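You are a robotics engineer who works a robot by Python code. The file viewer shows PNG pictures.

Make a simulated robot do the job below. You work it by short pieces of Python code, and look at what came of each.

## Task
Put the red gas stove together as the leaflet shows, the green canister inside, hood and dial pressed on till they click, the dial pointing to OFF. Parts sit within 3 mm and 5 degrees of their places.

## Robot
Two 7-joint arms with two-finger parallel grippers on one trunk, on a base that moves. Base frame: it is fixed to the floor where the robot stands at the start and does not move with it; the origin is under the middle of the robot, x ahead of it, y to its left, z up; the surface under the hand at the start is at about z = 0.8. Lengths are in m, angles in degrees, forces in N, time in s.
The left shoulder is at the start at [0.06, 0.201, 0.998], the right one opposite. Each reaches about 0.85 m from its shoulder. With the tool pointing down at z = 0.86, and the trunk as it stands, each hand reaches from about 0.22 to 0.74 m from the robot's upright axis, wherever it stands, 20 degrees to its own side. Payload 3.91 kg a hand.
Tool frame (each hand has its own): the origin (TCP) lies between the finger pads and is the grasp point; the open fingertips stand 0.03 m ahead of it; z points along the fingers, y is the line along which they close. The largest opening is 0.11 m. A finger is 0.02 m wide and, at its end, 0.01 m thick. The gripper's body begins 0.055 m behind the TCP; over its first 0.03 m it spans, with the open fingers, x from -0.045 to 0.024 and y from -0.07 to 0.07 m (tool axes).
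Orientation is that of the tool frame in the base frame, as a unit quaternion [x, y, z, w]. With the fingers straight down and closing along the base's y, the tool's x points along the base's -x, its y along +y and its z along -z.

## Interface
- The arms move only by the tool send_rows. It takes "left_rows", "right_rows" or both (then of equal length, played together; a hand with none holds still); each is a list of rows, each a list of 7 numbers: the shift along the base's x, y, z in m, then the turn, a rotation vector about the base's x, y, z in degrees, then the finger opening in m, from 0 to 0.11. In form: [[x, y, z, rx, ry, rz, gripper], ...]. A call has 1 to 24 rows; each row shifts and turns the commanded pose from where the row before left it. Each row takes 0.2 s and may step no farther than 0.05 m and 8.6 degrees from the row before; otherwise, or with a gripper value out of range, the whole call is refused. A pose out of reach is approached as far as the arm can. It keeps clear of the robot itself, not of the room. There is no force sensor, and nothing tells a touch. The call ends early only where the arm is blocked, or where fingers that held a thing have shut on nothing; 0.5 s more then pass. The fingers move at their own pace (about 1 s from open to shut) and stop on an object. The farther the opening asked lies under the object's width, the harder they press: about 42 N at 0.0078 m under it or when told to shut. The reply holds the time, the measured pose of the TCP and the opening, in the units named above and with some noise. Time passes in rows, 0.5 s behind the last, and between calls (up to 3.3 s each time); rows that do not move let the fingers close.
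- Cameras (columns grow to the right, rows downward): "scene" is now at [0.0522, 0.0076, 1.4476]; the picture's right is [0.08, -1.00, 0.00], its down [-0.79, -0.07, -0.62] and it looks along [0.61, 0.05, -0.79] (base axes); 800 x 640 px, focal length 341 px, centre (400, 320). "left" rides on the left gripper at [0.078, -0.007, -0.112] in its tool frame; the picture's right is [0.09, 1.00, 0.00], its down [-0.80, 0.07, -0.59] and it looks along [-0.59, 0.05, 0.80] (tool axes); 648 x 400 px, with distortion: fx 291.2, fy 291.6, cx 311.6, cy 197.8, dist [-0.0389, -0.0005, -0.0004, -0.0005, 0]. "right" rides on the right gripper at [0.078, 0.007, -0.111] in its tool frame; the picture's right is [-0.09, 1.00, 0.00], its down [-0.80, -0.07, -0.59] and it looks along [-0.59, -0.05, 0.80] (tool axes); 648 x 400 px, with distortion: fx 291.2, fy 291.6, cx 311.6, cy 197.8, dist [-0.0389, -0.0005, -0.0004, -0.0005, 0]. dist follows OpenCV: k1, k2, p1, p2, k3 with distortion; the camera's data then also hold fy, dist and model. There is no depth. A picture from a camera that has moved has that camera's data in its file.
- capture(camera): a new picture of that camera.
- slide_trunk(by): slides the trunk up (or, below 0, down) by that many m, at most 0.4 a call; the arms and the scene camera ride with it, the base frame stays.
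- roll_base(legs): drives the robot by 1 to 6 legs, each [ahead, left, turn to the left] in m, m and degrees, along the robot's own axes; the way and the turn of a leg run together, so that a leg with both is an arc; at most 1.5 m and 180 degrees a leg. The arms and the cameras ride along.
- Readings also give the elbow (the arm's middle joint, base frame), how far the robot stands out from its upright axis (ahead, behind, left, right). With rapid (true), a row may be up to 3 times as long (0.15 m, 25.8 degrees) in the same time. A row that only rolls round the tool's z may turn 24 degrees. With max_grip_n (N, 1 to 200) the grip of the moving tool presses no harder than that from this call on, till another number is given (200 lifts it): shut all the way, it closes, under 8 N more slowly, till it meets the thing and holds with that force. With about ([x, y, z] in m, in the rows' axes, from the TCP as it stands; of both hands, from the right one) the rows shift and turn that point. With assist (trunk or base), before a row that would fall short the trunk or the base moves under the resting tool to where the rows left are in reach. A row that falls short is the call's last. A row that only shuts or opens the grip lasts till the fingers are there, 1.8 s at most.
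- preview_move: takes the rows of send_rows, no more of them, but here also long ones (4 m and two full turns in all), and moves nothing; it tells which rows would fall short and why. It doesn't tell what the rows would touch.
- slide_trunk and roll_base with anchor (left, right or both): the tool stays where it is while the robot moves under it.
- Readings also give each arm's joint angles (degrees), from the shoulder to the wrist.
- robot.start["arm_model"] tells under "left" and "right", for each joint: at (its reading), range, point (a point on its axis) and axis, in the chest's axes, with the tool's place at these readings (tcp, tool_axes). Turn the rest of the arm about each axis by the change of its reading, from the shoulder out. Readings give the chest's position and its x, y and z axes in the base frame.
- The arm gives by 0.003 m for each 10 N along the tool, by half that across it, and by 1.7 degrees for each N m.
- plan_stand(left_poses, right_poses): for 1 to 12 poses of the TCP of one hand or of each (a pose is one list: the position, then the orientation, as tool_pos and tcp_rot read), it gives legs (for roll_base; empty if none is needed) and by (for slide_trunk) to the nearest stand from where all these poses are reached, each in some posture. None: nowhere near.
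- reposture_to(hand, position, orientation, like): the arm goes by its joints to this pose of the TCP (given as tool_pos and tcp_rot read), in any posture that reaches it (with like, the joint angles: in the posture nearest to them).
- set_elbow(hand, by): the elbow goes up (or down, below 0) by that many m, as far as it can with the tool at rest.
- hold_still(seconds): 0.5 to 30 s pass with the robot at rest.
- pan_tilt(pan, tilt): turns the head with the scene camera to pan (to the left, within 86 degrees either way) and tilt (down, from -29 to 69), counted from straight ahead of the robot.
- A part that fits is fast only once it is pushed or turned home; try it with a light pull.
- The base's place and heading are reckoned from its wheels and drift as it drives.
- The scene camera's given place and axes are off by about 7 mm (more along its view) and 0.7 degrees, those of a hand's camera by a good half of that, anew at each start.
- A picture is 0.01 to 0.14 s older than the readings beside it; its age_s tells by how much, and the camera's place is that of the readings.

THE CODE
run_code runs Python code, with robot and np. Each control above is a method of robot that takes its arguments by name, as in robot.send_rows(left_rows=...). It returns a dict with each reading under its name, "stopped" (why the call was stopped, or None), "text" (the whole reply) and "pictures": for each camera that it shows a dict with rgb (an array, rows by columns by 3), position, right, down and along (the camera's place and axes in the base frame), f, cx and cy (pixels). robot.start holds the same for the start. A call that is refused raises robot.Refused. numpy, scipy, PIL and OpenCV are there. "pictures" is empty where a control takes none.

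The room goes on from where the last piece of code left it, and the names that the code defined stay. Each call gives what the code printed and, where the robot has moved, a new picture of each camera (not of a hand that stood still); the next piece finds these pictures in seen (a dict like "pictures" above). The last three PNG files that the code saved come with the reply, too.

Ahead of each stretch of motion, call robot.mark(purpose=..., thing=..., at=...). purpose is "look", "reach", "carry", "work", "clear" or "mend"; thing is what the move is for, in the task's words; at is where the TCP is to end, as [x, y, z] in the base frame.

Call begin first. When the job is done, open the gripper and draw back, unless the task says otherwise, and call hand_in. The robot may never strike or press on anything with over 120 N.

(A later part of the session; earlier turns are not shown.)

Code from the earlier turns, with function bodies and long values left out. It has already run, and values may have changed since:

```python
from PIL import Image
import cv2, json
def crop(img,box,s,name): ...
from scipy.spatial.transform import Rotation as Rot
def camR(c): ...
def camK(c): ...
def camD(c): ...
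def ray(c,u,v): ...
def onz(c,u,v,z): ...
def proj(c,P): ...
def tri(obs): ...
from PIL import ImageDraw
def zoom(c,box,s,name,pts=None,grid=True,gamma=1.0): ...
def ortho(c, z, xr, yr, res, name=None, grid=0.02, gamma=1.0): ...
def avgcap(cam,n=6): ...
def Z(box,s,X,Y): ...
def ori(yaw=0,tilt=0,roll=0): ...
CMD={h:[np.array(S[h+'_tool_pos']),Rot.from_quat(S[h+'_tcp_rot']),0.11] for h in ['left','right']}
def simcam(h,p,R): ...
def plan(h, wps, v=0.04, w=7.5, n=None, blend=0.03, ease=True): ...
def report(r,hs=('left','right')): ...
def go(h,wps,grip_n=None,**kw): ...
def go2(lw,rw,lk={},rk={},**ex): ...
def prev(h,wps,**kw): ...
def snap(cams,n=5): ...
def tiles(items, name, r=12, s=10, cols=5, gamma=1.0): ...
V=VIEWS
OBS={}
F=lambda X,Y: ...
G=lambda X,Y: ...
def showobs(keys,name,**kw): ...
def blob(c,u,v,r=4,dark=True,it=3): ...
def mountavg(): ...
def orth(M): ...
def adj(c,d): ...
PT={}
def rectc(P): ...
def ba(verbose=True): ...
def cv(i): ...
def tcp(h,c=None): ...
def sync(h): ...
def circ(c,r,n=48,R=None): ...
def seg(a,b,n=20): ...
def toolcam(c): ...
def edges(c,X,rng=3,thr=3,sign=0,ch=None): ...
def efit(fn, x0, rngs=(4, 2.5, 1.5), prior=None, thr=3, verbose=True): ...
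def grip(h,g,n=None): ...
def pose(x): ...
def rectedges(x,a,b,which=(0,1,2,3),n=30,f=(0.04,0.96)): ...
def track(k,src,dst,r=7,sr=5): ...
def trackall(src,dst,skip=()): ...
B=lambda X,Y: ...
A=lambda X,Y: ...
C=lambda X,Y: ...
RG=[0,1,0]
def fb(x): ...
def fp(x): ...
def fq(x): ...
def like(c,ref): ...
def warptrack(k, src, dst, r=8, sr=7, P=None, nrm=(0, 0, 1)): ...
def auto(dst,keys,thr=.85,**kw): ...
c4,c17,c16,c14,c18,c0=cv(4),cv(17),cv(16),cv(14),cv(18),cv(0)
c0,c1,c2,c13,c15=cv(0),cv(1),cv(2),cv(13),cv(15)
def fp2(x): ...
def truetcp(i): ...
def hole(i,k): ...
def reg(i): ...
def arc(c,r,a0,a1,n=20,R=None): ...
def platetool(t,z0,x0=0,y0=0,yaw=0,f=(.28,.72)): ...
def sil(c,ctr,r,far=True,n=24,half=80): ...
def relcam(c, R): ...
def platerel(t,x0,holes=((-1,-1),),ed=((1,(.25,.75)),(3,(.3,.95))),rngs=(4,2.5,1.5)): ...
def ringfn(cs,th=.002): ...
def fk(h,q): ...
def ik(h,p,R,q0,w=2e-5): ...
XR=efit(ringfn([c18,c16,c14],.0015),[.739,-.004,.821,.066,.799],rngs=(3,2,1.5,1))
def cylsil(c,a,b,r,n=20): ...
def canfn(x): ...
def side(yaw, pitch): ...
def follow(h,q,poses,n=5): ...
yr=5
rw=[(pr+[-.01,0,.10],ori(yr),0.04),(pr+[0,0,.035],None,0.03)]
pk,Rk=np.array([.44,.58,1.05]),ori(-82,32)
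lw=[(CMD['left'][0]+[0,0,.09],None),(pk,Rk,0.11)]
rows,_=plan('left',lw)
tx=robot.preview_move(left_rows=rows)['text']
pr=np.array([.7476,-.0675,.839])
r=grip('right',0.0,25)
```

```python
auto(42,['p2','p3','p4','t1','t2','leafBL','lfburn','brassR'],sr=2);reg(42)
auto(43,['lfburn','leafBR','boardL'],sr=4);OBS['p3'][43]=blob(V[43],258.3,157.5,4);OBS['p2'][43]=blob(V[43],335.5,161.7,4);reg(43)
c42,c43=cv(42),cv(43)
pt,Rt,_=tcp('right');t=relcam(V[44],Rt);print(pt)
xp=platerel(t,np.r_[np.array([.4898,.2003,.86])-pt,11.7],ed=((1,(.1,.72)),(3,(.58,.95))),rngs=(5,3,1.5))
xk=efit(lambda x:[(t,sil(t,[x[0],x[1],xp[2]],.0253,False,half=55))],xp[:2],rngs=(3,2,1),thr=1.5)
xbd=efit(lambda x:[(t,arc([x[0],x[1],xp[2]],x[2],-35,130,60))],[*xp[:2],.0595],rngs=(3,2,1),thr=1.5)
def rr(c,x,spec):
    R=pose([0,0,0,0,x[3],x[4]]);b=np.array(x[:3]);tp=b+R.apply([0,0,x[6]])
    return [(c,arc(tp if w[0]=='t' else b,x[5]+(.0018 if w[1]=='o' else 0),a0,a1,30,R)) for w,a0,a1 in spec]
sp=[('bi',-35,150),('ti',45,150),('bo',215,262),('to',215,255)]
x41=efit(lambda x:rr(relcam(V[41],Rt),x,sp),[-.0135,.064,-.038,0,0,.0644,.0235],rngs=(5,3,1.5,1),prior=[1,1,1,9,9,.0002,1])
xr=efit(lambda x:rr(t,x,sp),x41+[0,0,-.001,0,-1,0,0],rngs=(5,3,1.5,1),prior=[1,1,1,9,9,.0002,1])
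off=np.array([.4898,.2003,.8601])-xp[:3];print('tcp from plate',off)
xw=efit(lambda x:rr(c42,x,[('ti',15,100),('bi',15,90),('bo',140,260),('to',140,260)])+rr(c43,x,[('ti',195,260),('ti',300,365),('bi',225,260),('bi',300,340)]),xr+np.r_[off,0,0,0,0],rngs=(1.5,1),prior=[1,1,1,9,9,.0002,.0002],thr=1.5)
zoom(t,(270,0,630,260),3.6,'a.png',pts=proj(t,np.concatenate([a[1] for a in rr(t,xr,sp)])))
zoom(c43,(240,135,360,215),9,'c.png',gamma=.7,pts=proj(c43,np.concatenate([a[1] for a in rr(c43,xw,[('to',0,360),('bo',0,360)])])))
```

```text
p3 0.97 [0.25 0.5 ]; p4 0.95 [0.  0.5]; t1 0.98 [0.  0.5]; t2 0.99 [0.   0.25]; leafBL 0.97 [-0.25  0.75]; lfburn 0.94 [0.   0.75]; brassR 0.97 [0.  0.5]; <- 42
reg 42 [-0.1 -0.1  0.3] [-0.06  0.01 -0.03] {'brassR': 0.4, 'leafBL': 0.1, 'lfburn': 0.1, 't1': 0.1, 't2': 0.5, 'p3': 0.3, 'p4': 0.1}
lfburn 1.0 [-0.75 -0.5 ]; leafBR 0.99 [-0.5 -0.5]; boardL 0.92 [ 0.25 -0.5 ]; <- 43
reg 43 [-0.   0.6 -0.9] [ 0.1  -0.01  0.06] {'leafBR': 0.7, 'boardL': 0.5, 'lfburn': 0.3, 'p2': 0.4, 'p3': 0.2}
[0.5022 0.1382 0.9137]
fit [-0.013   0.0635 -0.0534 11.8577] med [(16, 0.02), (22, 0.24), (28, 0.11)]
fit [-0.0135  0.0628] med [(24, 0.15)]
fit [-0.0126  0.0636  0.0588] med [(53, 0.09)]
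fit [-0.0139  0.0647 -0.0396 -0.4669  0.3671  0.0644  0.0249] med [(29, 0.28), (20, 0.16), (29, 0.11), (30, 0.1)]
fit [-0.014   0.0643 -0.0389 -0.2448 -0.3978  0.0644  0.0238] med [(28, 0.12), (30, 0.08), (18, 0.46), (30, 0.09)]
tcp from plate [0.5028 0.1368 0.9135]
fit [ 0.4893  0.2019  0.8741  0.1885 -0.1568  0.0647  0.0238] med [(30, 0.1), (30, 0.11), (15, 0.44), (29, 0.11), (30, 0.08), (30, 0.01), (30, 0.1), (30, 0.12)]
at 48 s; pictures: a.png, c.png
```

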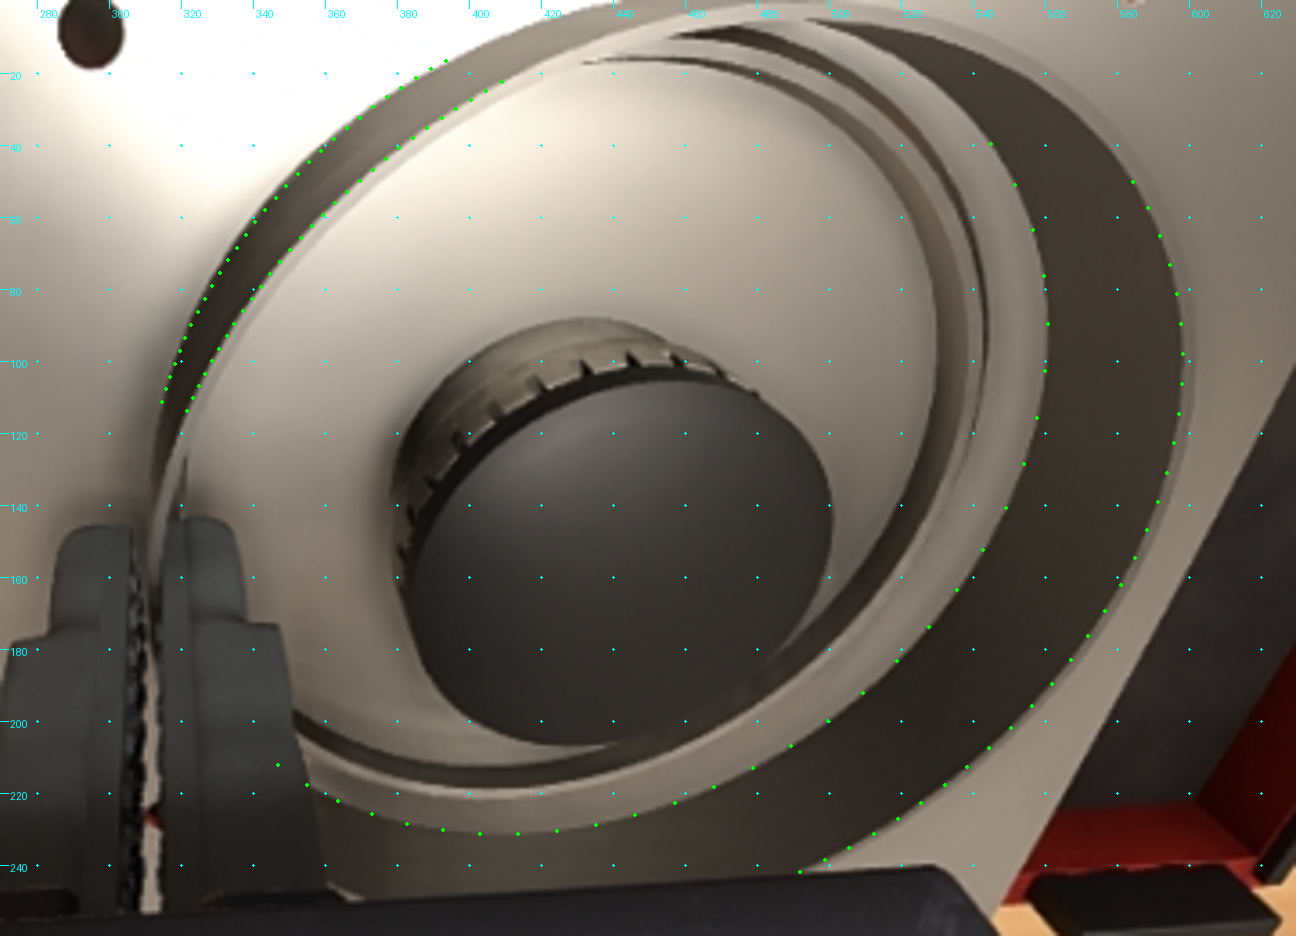

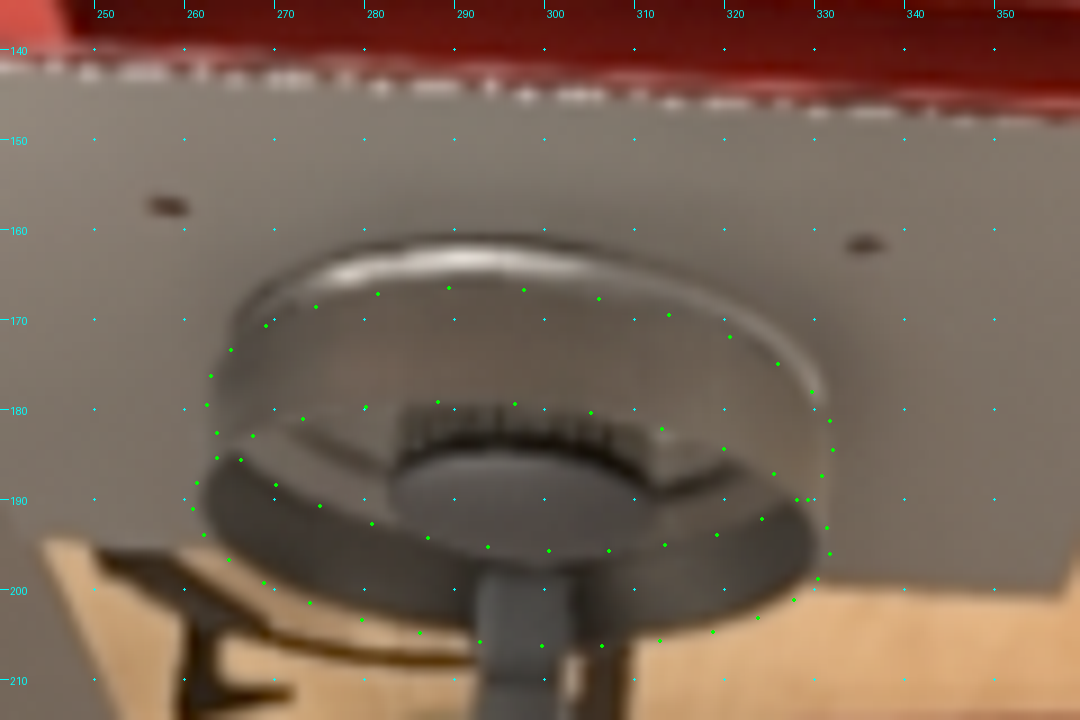

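```python
p=CMD['right'][0]+[.0008,-.0011,0]
go('right',[(p+[0,0,-.006],None),(p+[0,0,-.015],None)],v=0.006,blend=.003)
P18=snap(['scene','left','right'])
pt,Rt,_=tcp('right');t=relcam(P18['right'],Rt)
xp=platerel(t,[-.0138,.0646,-.039,11.8],holes=((-1,-1),),ed=((1,(.1,.68)),(3,(.62,.9))),rngs=(5,3,1.5))
xbd=efit(lambda x:[(t,arc([x[0],x[1],xp[2]],x[2],-35,130,60))],[*xp[:2],.0588],rngs=(3,2,1),thr=1.5)
xr=efit(lambda x:rr(t,x,sp[1:]),xr,rngs=(3,1.5,1),prior=[1,1,1,9,9,.0001,.0001])
c42,c43=like(P18['scene'],42),like(P18['left'],43)
xw2=efit(lambda x:rr(c42,x,[('ti',15,100),('bo',140,260),('to',140,260)])+rr(c43,x,[('ti',195,260),('ti',300,365),('bo',40,150)]),xw+[.0008,-.0011,-.014,0,0,0,0],rngs=(1.5,1),prior=[1,1,1,9,9,.0001,.0001],thr=1.5)
zoom(t,(270,0,630,260),3.6,'a.png');zoom(c42,(315,310,405,400),10,'b.png');zoom(c43,(240,135,360,215),9,'c.png',gamma=.7)
```

```text
t 49.4 stopped: None
right [0.5021 0.1366 0.8997] err mm [-2.2  0.9  1.7] rot err [-0.02  0.23  0.01] gap 0.0024 q [-35.5, 45.4, 3.7, 90.9, -21.4, 58.5, 40.5]
view 45 scene
view 46 left
view 47 right
fit [-0.013   0.0655 -0.0396 11.604 ] med [(18, 0.03), (24, 0.2), (30, 0.1)]
fit [-0.0129  0.0655  0.0589] med [(44, 0.07)]
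fit [-0.0138  0.0647 -0.0379 -0.0556  0.0079  0.0644  0.0229] med [(30, 0.1), (30, 0.09), (30, 0.1)]
fit [ 0.4898  0.1998  0.8606 -0.065  -0.0283  0.0647  0.0239] med [(30, 0.09), (30, 0.09), (30, 0.11), (28, 0.09), (26, 0.31), (30, 0.09)]
at 49 s; pictures: scene, right, a.png, b.png, c.png
```

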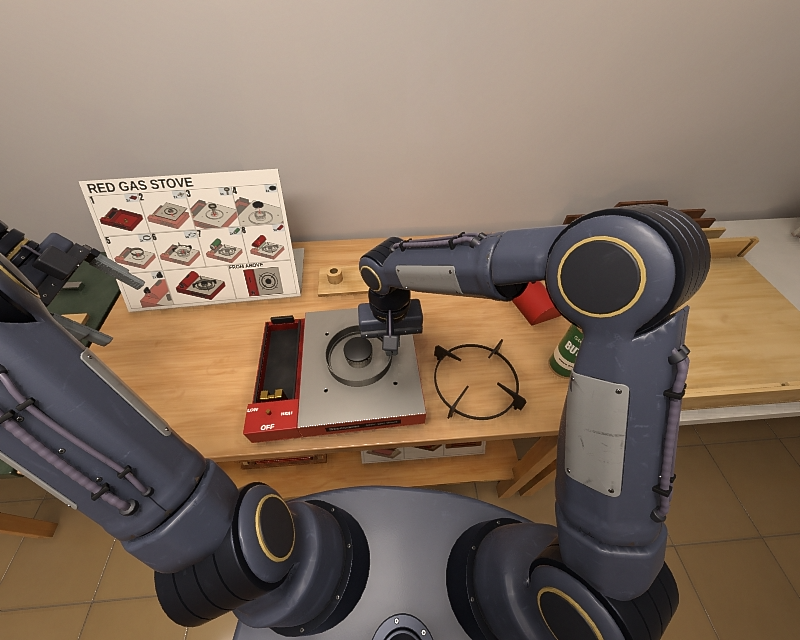

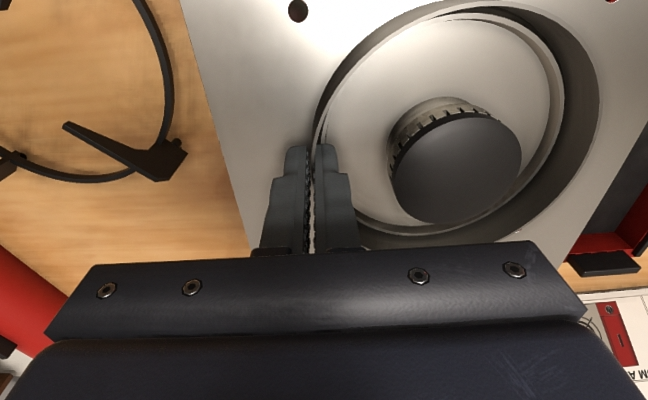

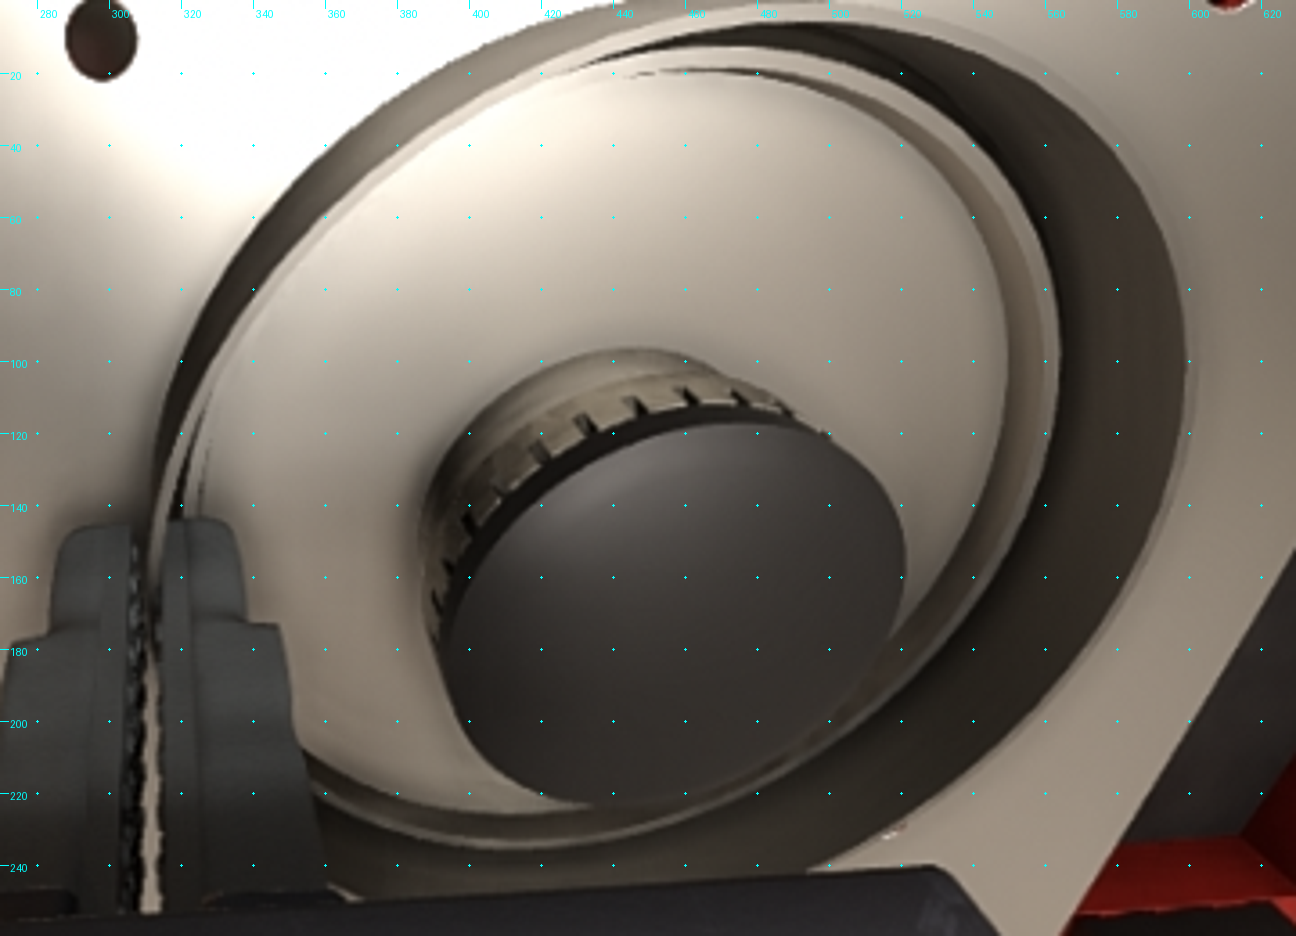

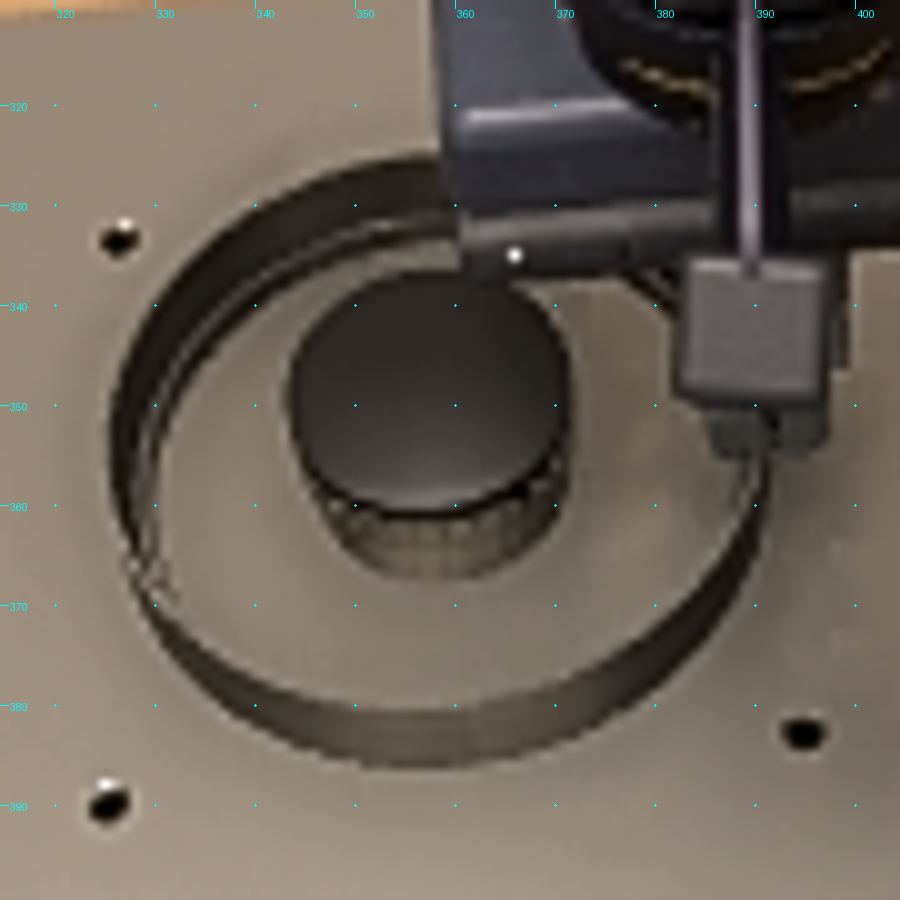

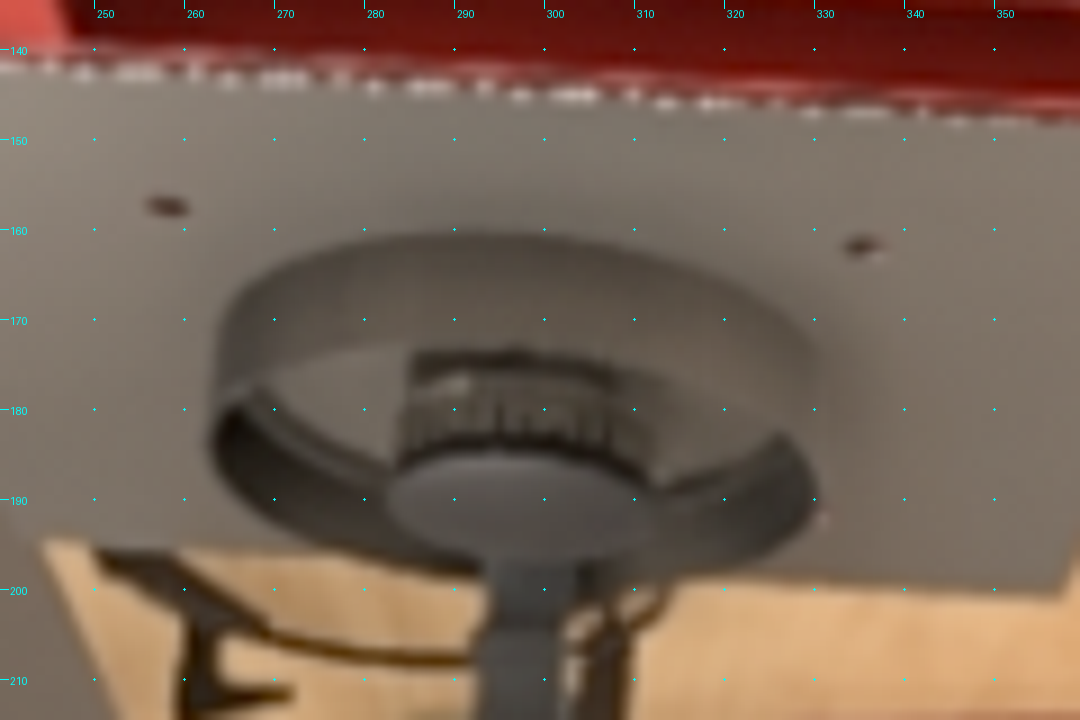

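```python
tcp47=np.array([.4898,.2003,.8601])-xp[:3]
c47=dict(t);c47['position']=t['position']+tcp47
T4=np.array([PT[k] for k in['t1','t2','t3','t4']]);pc_=T4.mean(0);print(pc_,np.degrees(np.arctan2(*(T4-pc_)[:,[1,0]].T)),np.linalg.norm((T4-pc_)[:,:2],axis=1))
def planeview(c,O,e1,e2,r1,r2,res,name,grid=.01,gamma=.7):
    a=np.arange(r1[0],r1[1],res);b=np.arange(r2[1],r2[0],-res);Bq,Aq=np.meshgrid(b,a,indexing='ij')
    uv=proj(c,np.array(O)+Aq.reshape(-1,1)*np.array(e1)+Bq.reshape(-1,1)*np.array(e2)).astype(np.float32)
    o=cv2.remap(c['rgb'],uv[:,0].reshape(Aq.shape),uv[:,1].reshape(Aq.shape),cv2.INTER_CUBIC);im=Image.fromarray((255*(o/255.)**gamma).astype(np.uint8));d=ImageDraw.Draw(im)
    for x in np.arange(np.ceil(r1[0]/grid)*grid,r1[1],grid):
        d.text(((x-r1[0])/res-10,0),f'{x*1000:.0f}',fill=(0,255,255))
        for y in np.arange(np.ceil(r2[0]/grid)*grid,r2[1],grid):
            X,Y=(x-r1[0])/res,(r2[1]-y)/res;d.line([X-2,Y,X+2,Y],fill=(0,255,255));d.line([X,Y-2,X,Y+2],fill=(0,255,255));d.text((0,Y-5),f'{y*1000:.0f}',fill=(0,255,255))
    im.save(name)
def dirv(a): return np.array([np.cos(np.radians(a)),np.sin(np.radians(a)),0])
planeview(c47,np.r_[pc_[:2],0]+dirv(146.6)*.0017,dirv(56.6),[0,0,1],(.03,.12),(.79,.86),.0001,'a.png')
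for c in(c2,c18,c16,c47):
    print(efit(lambda x:[(c,arc([x[0],x[1],.811],x[2]+s*x[3],a+15,a+75)) for a in(56.6,146.6,236.6,326.6) for s in(1,-1)],[*pc_[:2],.085,.0025],rngs=(3,1.5,1),verbose=False))
```

```text
[ 0.4862 -0.0443  0.8474] [ 146.5975 -122.9681   56.6226  -33.5409] [0.0418 0.0422 0.0423 0.0415]
[ 0.4877 -0.0443  0.0863  0.0026]
[ 0.4868 -0.0448  0.0864  0.0024]
[ 0.491  -0.0471  0.0867  0.    ]
[ 0.4868 -0.0459  0.0863  0.0034]
at 49 s; pictures: a.png
```

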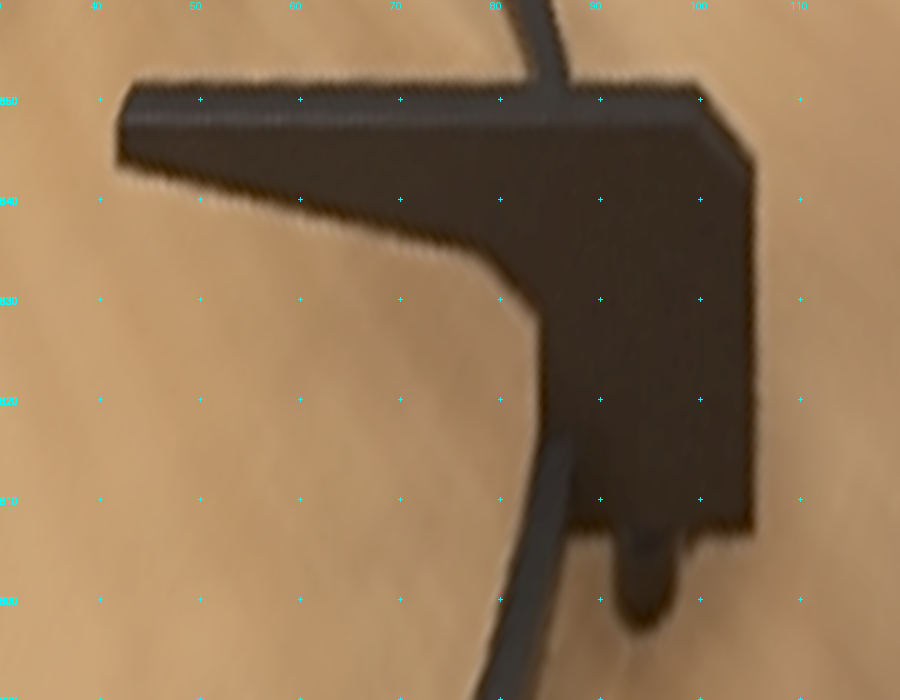

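```python
robot.mark(purpose='clear',thing='wind ring',at=[0.504,0.136,0.95])
grip('right',0.016)
PC=np.array([.4866,-.0446,0]);ps=PC+.06*dirv(236.6)+[.0012,.0005,.865]
robot.mark(purpose='reach',thing='pan support',at=ps.round(4).tolist())
go('right',[(CMD['right'][0]+[0,0,.055],None),(ps+[0,0,.075],ori(56.6),0.026),(ps+[0,0,.025],None)],v=.036,blend=.022)
P19=snap(['scene','left','right'])
pt,Rt,_=tcp('right');t=relcam(P19['right'],Rt)
PROF=np.array([[42,-.5],[43,0],[99.5,0],[105.5,-6],[105.5,-41],[97,-41],[97,-46],[94.5,-48.5],[92,-46],[92,-41],[84,-41],[84,-19],[78,-13],[42,-4]])/1000
def supp(x,pts,k,side=0):
    # x: centre of the top, yaw of fin 0, pitch, roll
    R=Rot.from_euler('yx',x[4:6],degrees=True);a=x[3]+90*k;pts=np.atleast_2d(pts)
    return x[:3]+R.apply(pts[:,:1]*dirv(a)+pts[:,1:]*np.array([0,0,1])+side*dirv(a+90))
x0=np.r_[PC+[0,0,.8475]-pt,56.6,0,0]
zoom(t,(60,0,580,260),2.6,'a.png',gamma=.7,pts=proj(t,np.concatenate([supp(x0,PROF,k) for k in range(4)])))
```

```text
t 50.2 stopped: None
right [0.5029 0.1345 0.898 ] err mm [-1.4 -1.2  0. ] rot err [-0.15  0.33  0.01] gap 0.0156 q [-35.5, 45.5, 3.6, 90.9, -21.5, 58.5, 40.6]
t 52.8 stopped: None
right [ 0.4528 -0.0955  0.8905] err mm [-2.  -1.3  0.5] rot err [-0.36 -0.06 -0.04] gap 0.0246 q [-7.2, 19.4, 5.0, 120.3, -29.3, 48.5, -23.3]
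view 48 scene
view 49 left
view 50 right
at 53 s; pictures: scene, right, a.png
```

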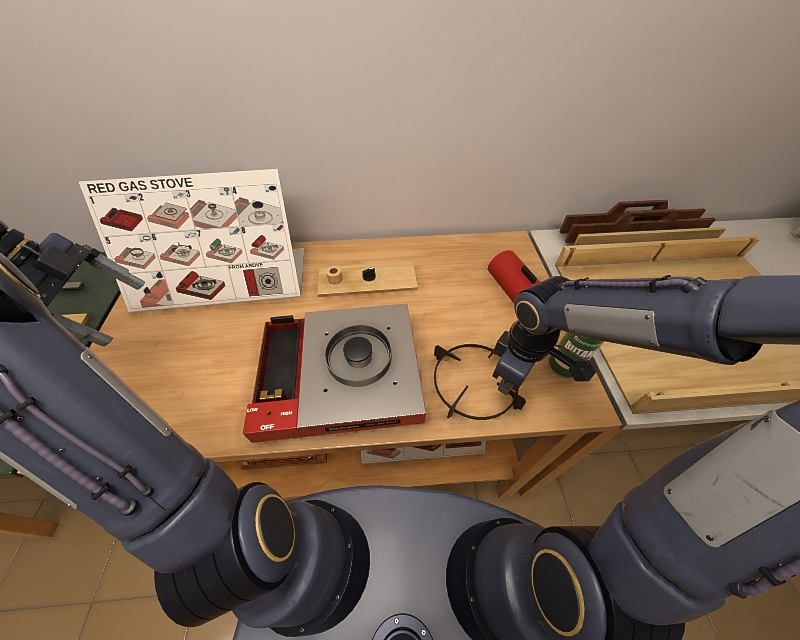

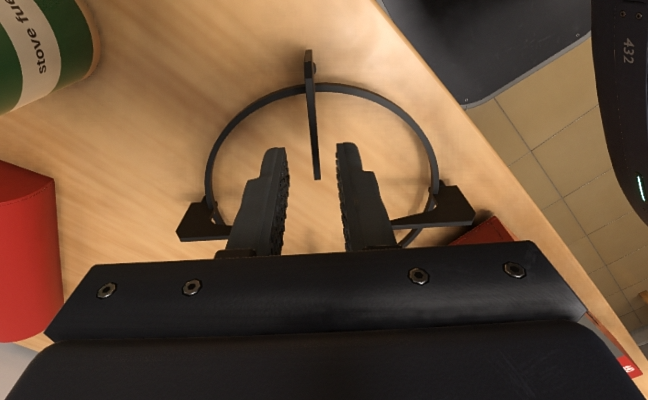

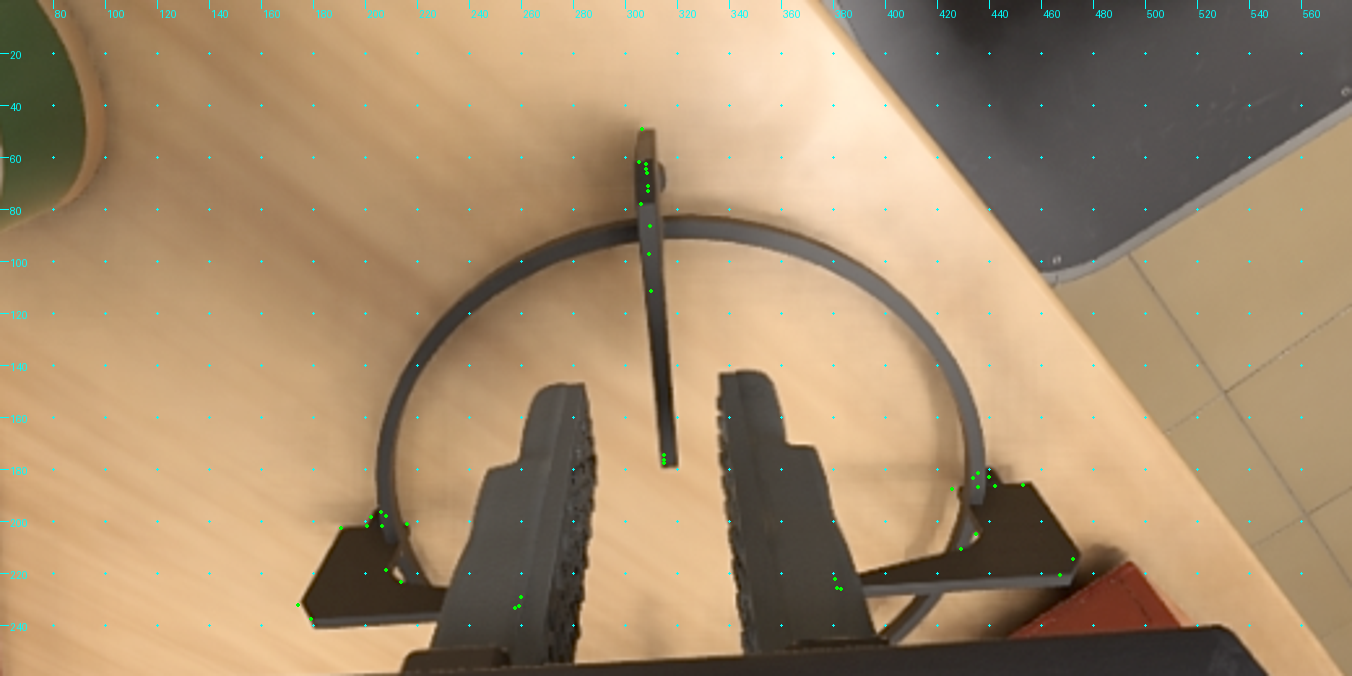

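```python
def sl(x,a,b,k,sd,n=14): return supp(x,np.linspace(np.array(a)/1000,np.array(b)/1000,n),k,sd)
HT=.0018
def supfn(t,held=False):
    def fn(x):
        o=[(t,sl(x,(76 if held else 48,0),(98,0),2,s*HT)) for s in(1,-1)]
        for k,s in((1,1),(3,-1)):
            o+=[(t,sl(x,(70,0),(98,0),k,-s*HT)),(t,sl(x,(105.3,-9),(105.3,-38),k,s*HT)),(t,sl(x,(104,-41),(99,-41),k,s*HT,5))]
        o+=[(t,sl(x,(55,-7.2),(72,-11.5),1,HT))]
        return o
    return fn
xs=efit(supfn(t),x0,rngs=(3,2,1.2),prior=[1,1,1,9,.2,.2])
gp=xs[:3]+.06*dirv(xs[3]+180);print(gp)
tgt=CMD['right'][0]+gp+[0,0,.0175];print(tgt,ps)
if np.linalg.norm(tgt-ps)<.004:
    go('right',[(tgt,None,0.018)],v=.016)
    r=grip('right',0.0,200)
    P20=snap(['right']);t=relcam(P20['right'],tcp('right')[1])
    xs=efit(supfn(t,True),np.r_[.06*dirv(56.6)+[0,0,-.0175],56.6,0,0],rngs=(3,2,1.2),prior=[1,1,1,9,.2,.2])
```

```text
fit [ 0.032   0.052  -0.0408 56.7489  0.0952 -0.1851] med [(14, 0.22), (14, 0.33), (14, 0.2), (14, 0.05), (5, 0.1), (14, 0.05), (14, 0.0), (5, 0.09), (13, 0.5)]
[-0.0009  0.0018 -0.0408]
[ 0.4538 -0.0924  0.8667] [ 0.4548 -0.0942  0.865 ]
t 54.4 stopped: None
right [ 0.4528 -0.0941  0.8654] err mm [-1.  -1.7 -1.3] rot err [ 0.16 -0.05 -0.04] gap 0.0187 q [-6.9, 22.7, 3.8, 121.6, -31.2, 43.8, -21.7]
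t 55.2 stopped: None
right [ 0.4529 -0.0945  0.8649] err mm [-0.9 -2.1 -1.8] rot err [ 0.16 -0.05 -0.04] gap 0.0033 q [-6.8, 22.8, 3.8, 121.6, -31.3, 43.8, -21.7]
view 51 right
fit [ 0.0325  0.05   -0.0167 56.7963 -0.0661  0.0968] med [(14, 0.31), (12, 0.94), (0, None), (14, 0.01), (5, 0.19), (0, None), (14, 0.01), (5, 0.02), (13, 0.11)]
at 55 s; pictures: scene, right
```

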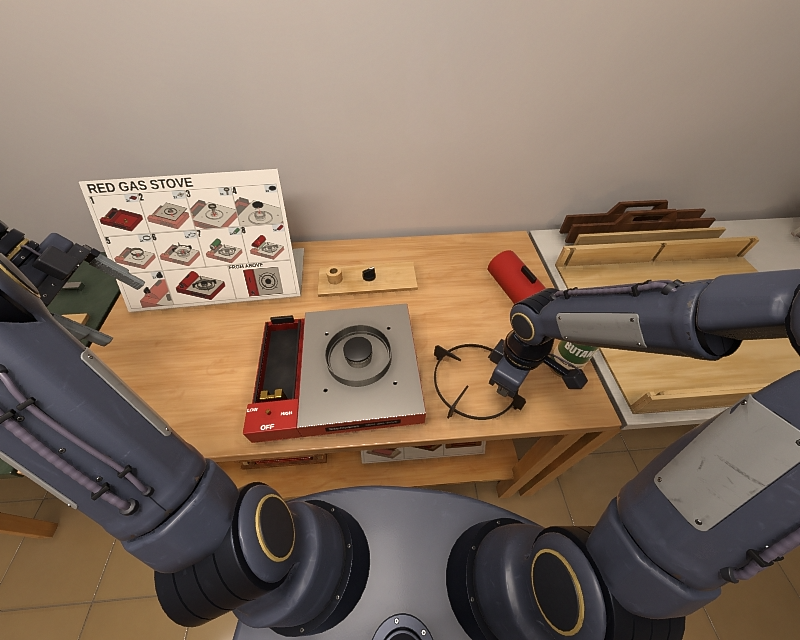

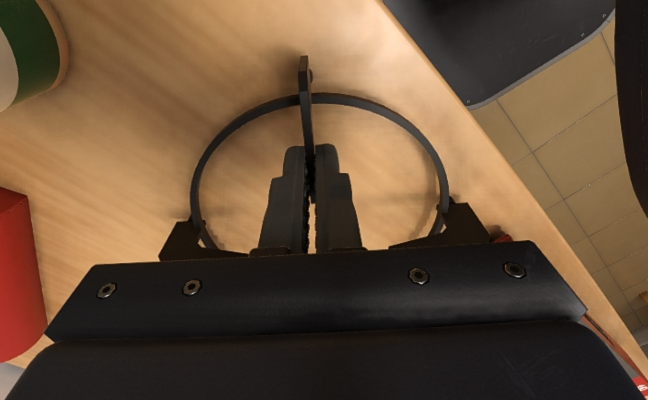

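```python
pp=np.array([.4898,.2002,.901])-xs[:3]+[.0008,.0003,0]
robot.mark(purpose='carry',thing='pan support',at=pp.round(4).tolist())
p=CMD['right'][0]
go('right',[((p[0],p[1],.99),None),((pp[0],pp[1],.99),None),(pp+[0,0,.022],None)],v=.03,blend=.03)
P21=snap(['scene','left','right']);pt,Rt,_=tcp('right');t=relcam(P21['right'],Rt)
xs2=efit(supfn(t,True),xs,rngs=(4,2,1.2),prior=[1,1,1,9,5,5])
zoom(t,(130,20,520,270),3.6,'a.png',gamma=.7);zoom(P21['scene'],(300,300,420,410),9,'b.png');zoom(P21['left'],(230,135,370,225),9,'c.png',gamma=.7)
```

```text
t 58.9 stopped: None
right [0.4552 0.1511 0.9404] err mm [-2.9  0.6  0.7] rot err [-0.26  0.25 -0.04] gap 0.0033 q [-34.6, 40.4, 14.7, 94.3, -25.6, 64.4, 5.6]
view 52 scene
view 53 left
view 54 right
fit [ 0.0325  0.0495 -0.017  56.635   0.006   0.2276] med [(12, 0.29), (4, 0.61), (0, None), (14, 0.1), (5, 0.07), (0, None), (14, 0.07), (5, 0.0), (11, 0.0)]
at 59 s; pictures: scene, right, a.png, b.png, c.png
```

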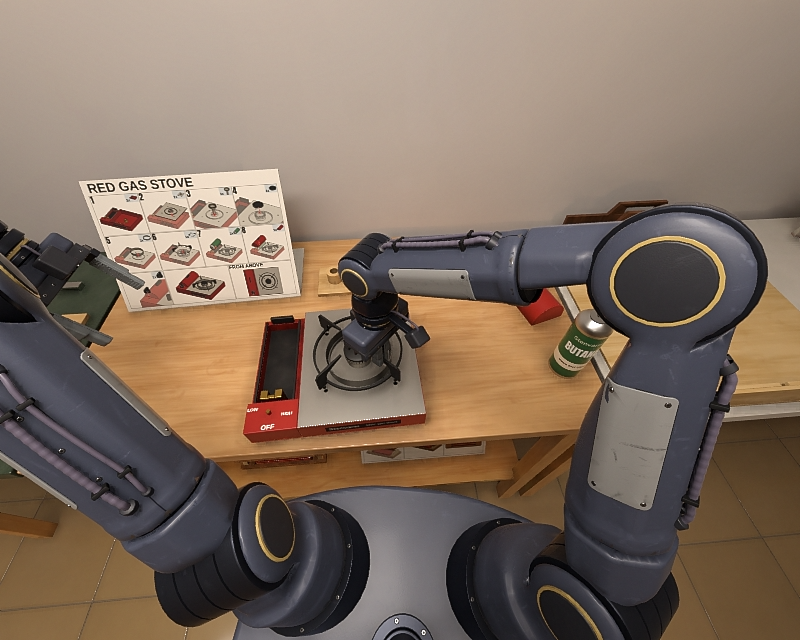

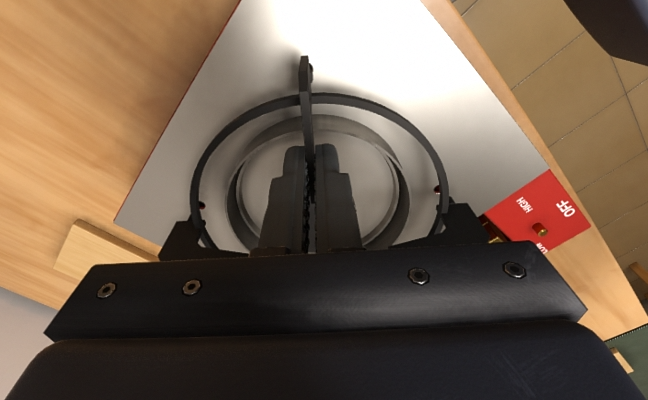

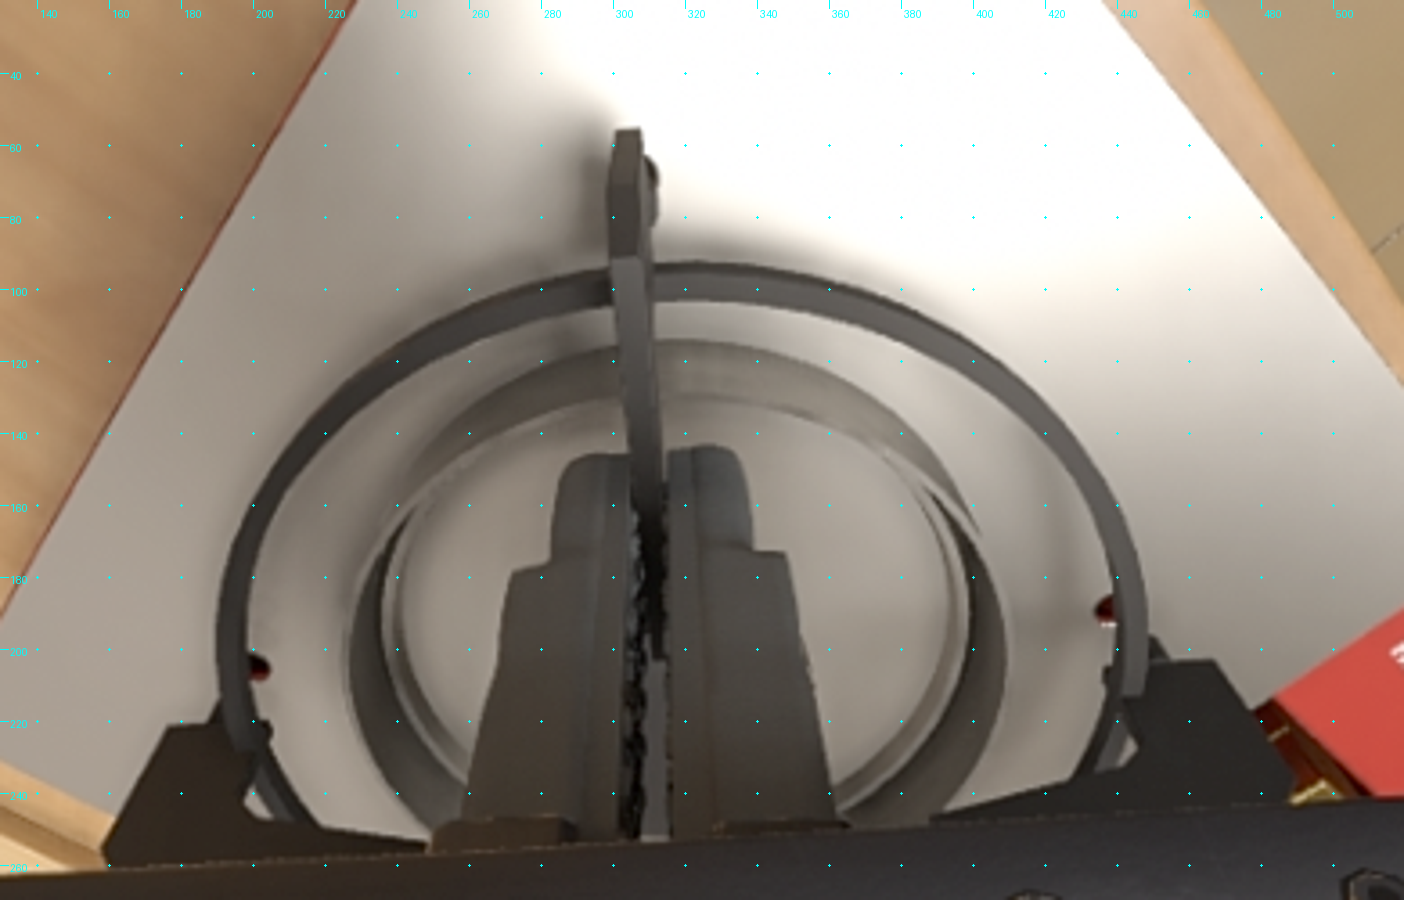

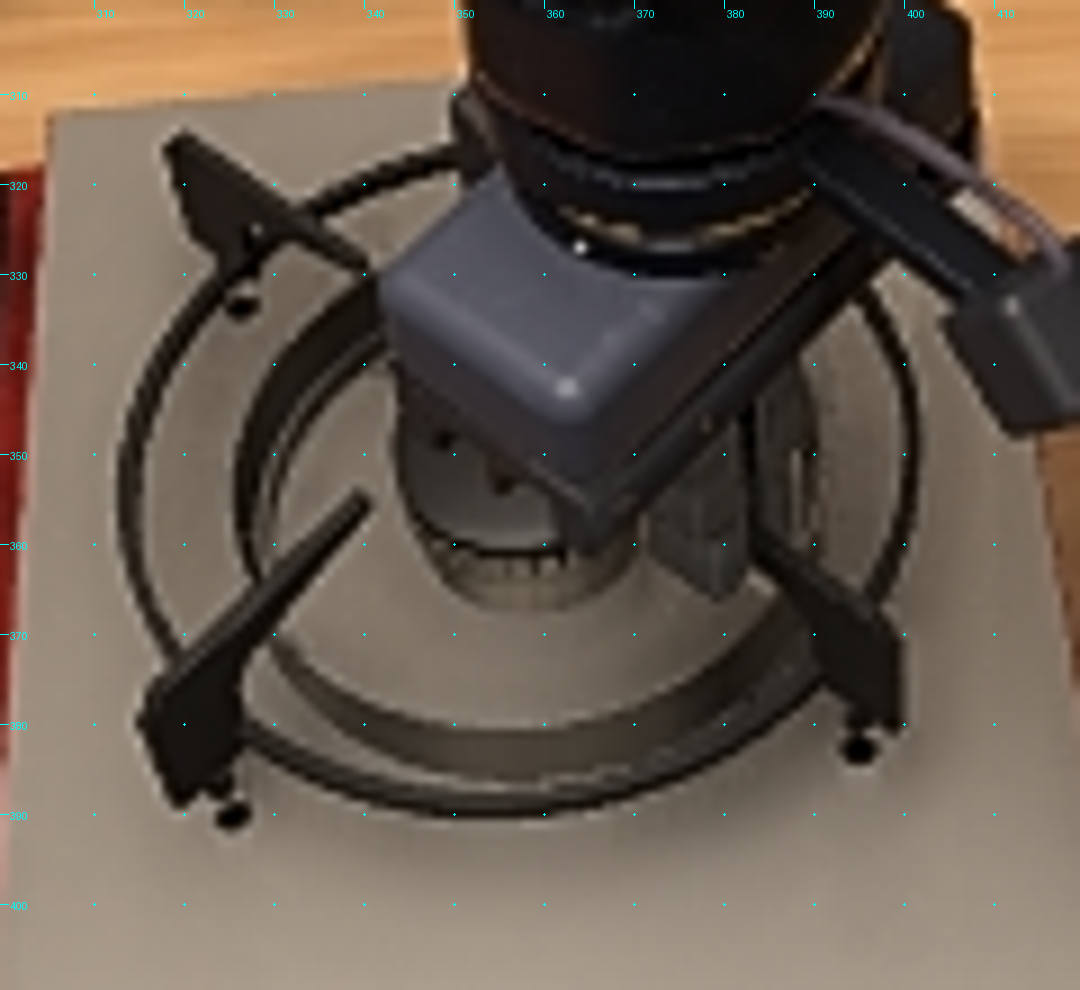

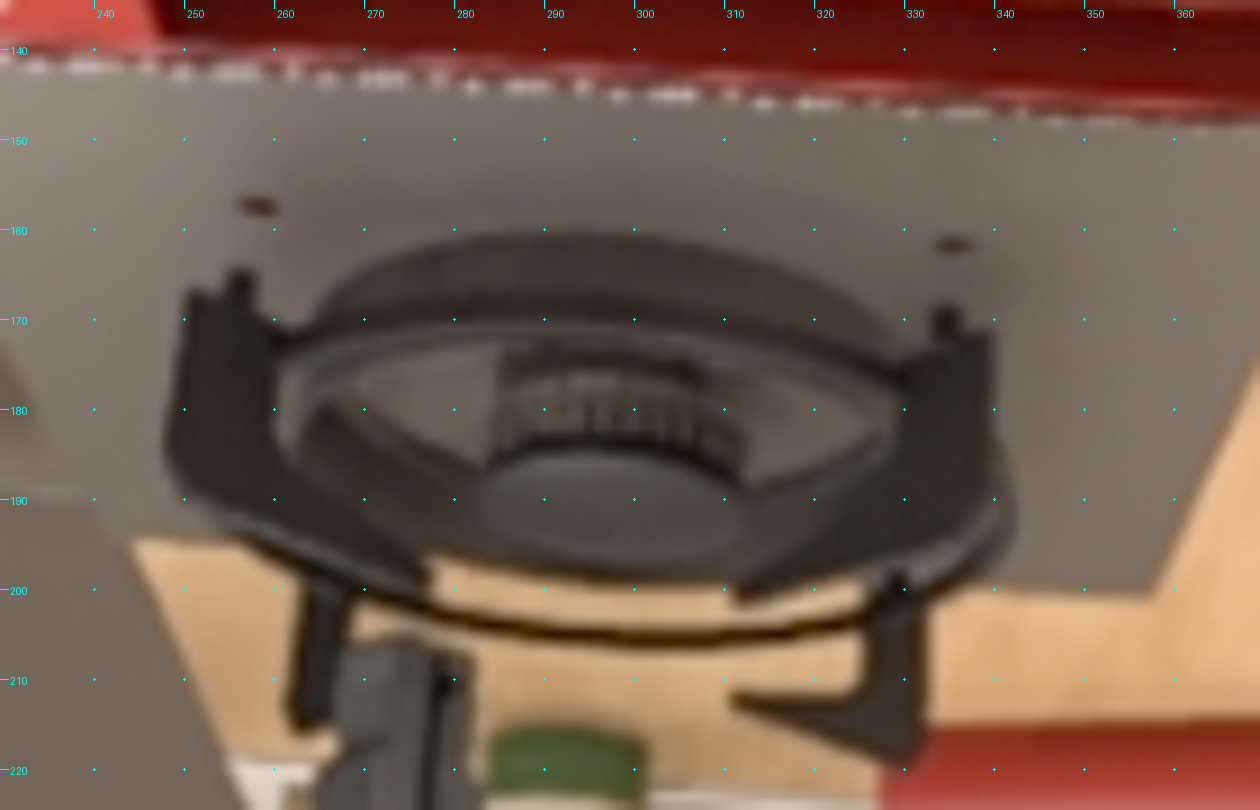

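```python
def fpl(x):
    y=np.r_[x,0,0];R=pose(y)
    return [(t,rectedges(y,.1337,.116,(1,),f=(.03,.7))[0],0,[0,0,1]),(t,rectedges(y,.1337,.116,(2,),f=(.3,.95))[0],0,[0,0,1]),(t,rectedges(y,.1337,.116,(0,),f=(.78,.97),n=12)[0],0,[1,0,-1]),(t,rectedges(y,.1337,.116,(3,),f=(.02,.2),n=12)[0],0,RG),
      (t,arc(x[:3],.0588,120,160)),(t,arc(x[:3],.0588,-45,-5))]
xp=efit(fpl,np.r_[np.array([.4898,.2003,.86])-pt,11.7],rngs=(4,2,1.2));print('support',xs2)
for uv in[(201,205),(437.6,189)]:print('hole',onz(t,*uv,xp[2]))
print('pegs',supp(xs2,[.0945,-.048],3),supp(xs2,[.0945,-.048],1))
a,b=like(V[52],42),like(V[53],43)
A=lambda X,Y:(a,*Z((300,300),9,X,Y));B=lambda X,Y:(b,*Z((230,135),9,X,Y))
h3=tri([A(232,816),B(258,207)]);g3=tri([A(220,786),B(240,278)]);h2=tri([A(240,308),B(953,245)]);g2=tri([A(247,272),B(947,315)])
print(h3,g3,g3[0]-h3[0]);print(h2,g2,g2[0]-h2[0])
print(onz(*A(860,720),.8775)-onz(*A(858,749),.8601))
```

```text
fit [ 0.0339  0.0507 -0.0805 11.6316] med [(30, 0.1), (29, 0.1), (10, 0.1), (12, 0.1), (20, 0.1), (20, 0.3)]
support [ 0.0325  0.0495 -0.017  56.635   0.006   0.2276]
hole [ 0.1122 -0.001  -0.0805]
hole [-0.0444  0.1022 -0.0805]
pegs [[ 0.1115 -0.0022 -0.0652]] [[-0.0464  0.1017 -0.0648]]
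(array([0.4107, 0.2524, 0.8601]), [[-0.0, 0.1], [0.1, 0.0]]) (array([0.4095, 0.2521, 0.8757]), [[-0.1, 0.2], [0.2, 0.1]]) [-0.0012 -0.0003  0.0155]
(array([0.5416, 0.2801, 0.8602]), [[-0.0, 0.2], [0.2, 0.2]]) (array([0.5422, 0.2763, 0.8735]), [[-0.1, 0.4], [0.4, 0.3]]) [ 0.0007 -0.0038  0.0133]
[-0.0022 -0.0009  0.0174]
at 59 s; pictures: none, as the robot has not moved
```

```python
p=CMD['right'][0]+[.0014,.0011,0]
go('right',[(p+[0,0,-.009],None),(p+[0,0,-.023],None)],v=0.007,blend=.003)
P22=snap(['scene','left','right']);pt,Rt,_=tcp('right');t=relcam(P22['right'],Rt)
xs2=efit(supfn(t,True),xs2,rngs=(3,2,1.2),prior=[1,1,1,9,5,5])
xp=efit(fpl,xp+[-.0014,-.0011,.0215,0],rngs=(5,2,1.2))
zoom(t,(130,20,520,270),3.6,'a.png',gamma=.7);zoom(P22['scene'],(300,300,420,410),9,'b.png');zoom(P22['left'],(230,135,370,225),9,'c.png',gamma=.7)
```

```text
t 60.0 stopped: None
right [0.4575 0.152  0.9182] err mm [-2.   0.4  1.5] rot err [-0.16  0.05  0.02] gap 0.0037 q [-34.1, 42.2, 13.9, 95.8, -26.8, 60.7, 6.1]
view 55 scene
view 56 left
view 57 right
fit [ 0.0326  0.0498 -0.0167 56.7094 -0.22    0.3271] med [(10, 0.48), (3, 0.45), (0, None), (14, 0.02), (5, 0.15), (0, None), (14, 0.03), (5, 0.01), (10, 0.02)]
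fit [ 0.0323  0.0508 -0.0585 11.6579] med [(30, 0.09), (29, 0.11), (9, 0.01), (12, 0.2), (20, 0.1), (19, 0.29)]
at 60 s; pictures: scene, right, a.png, b.png, c.png
```

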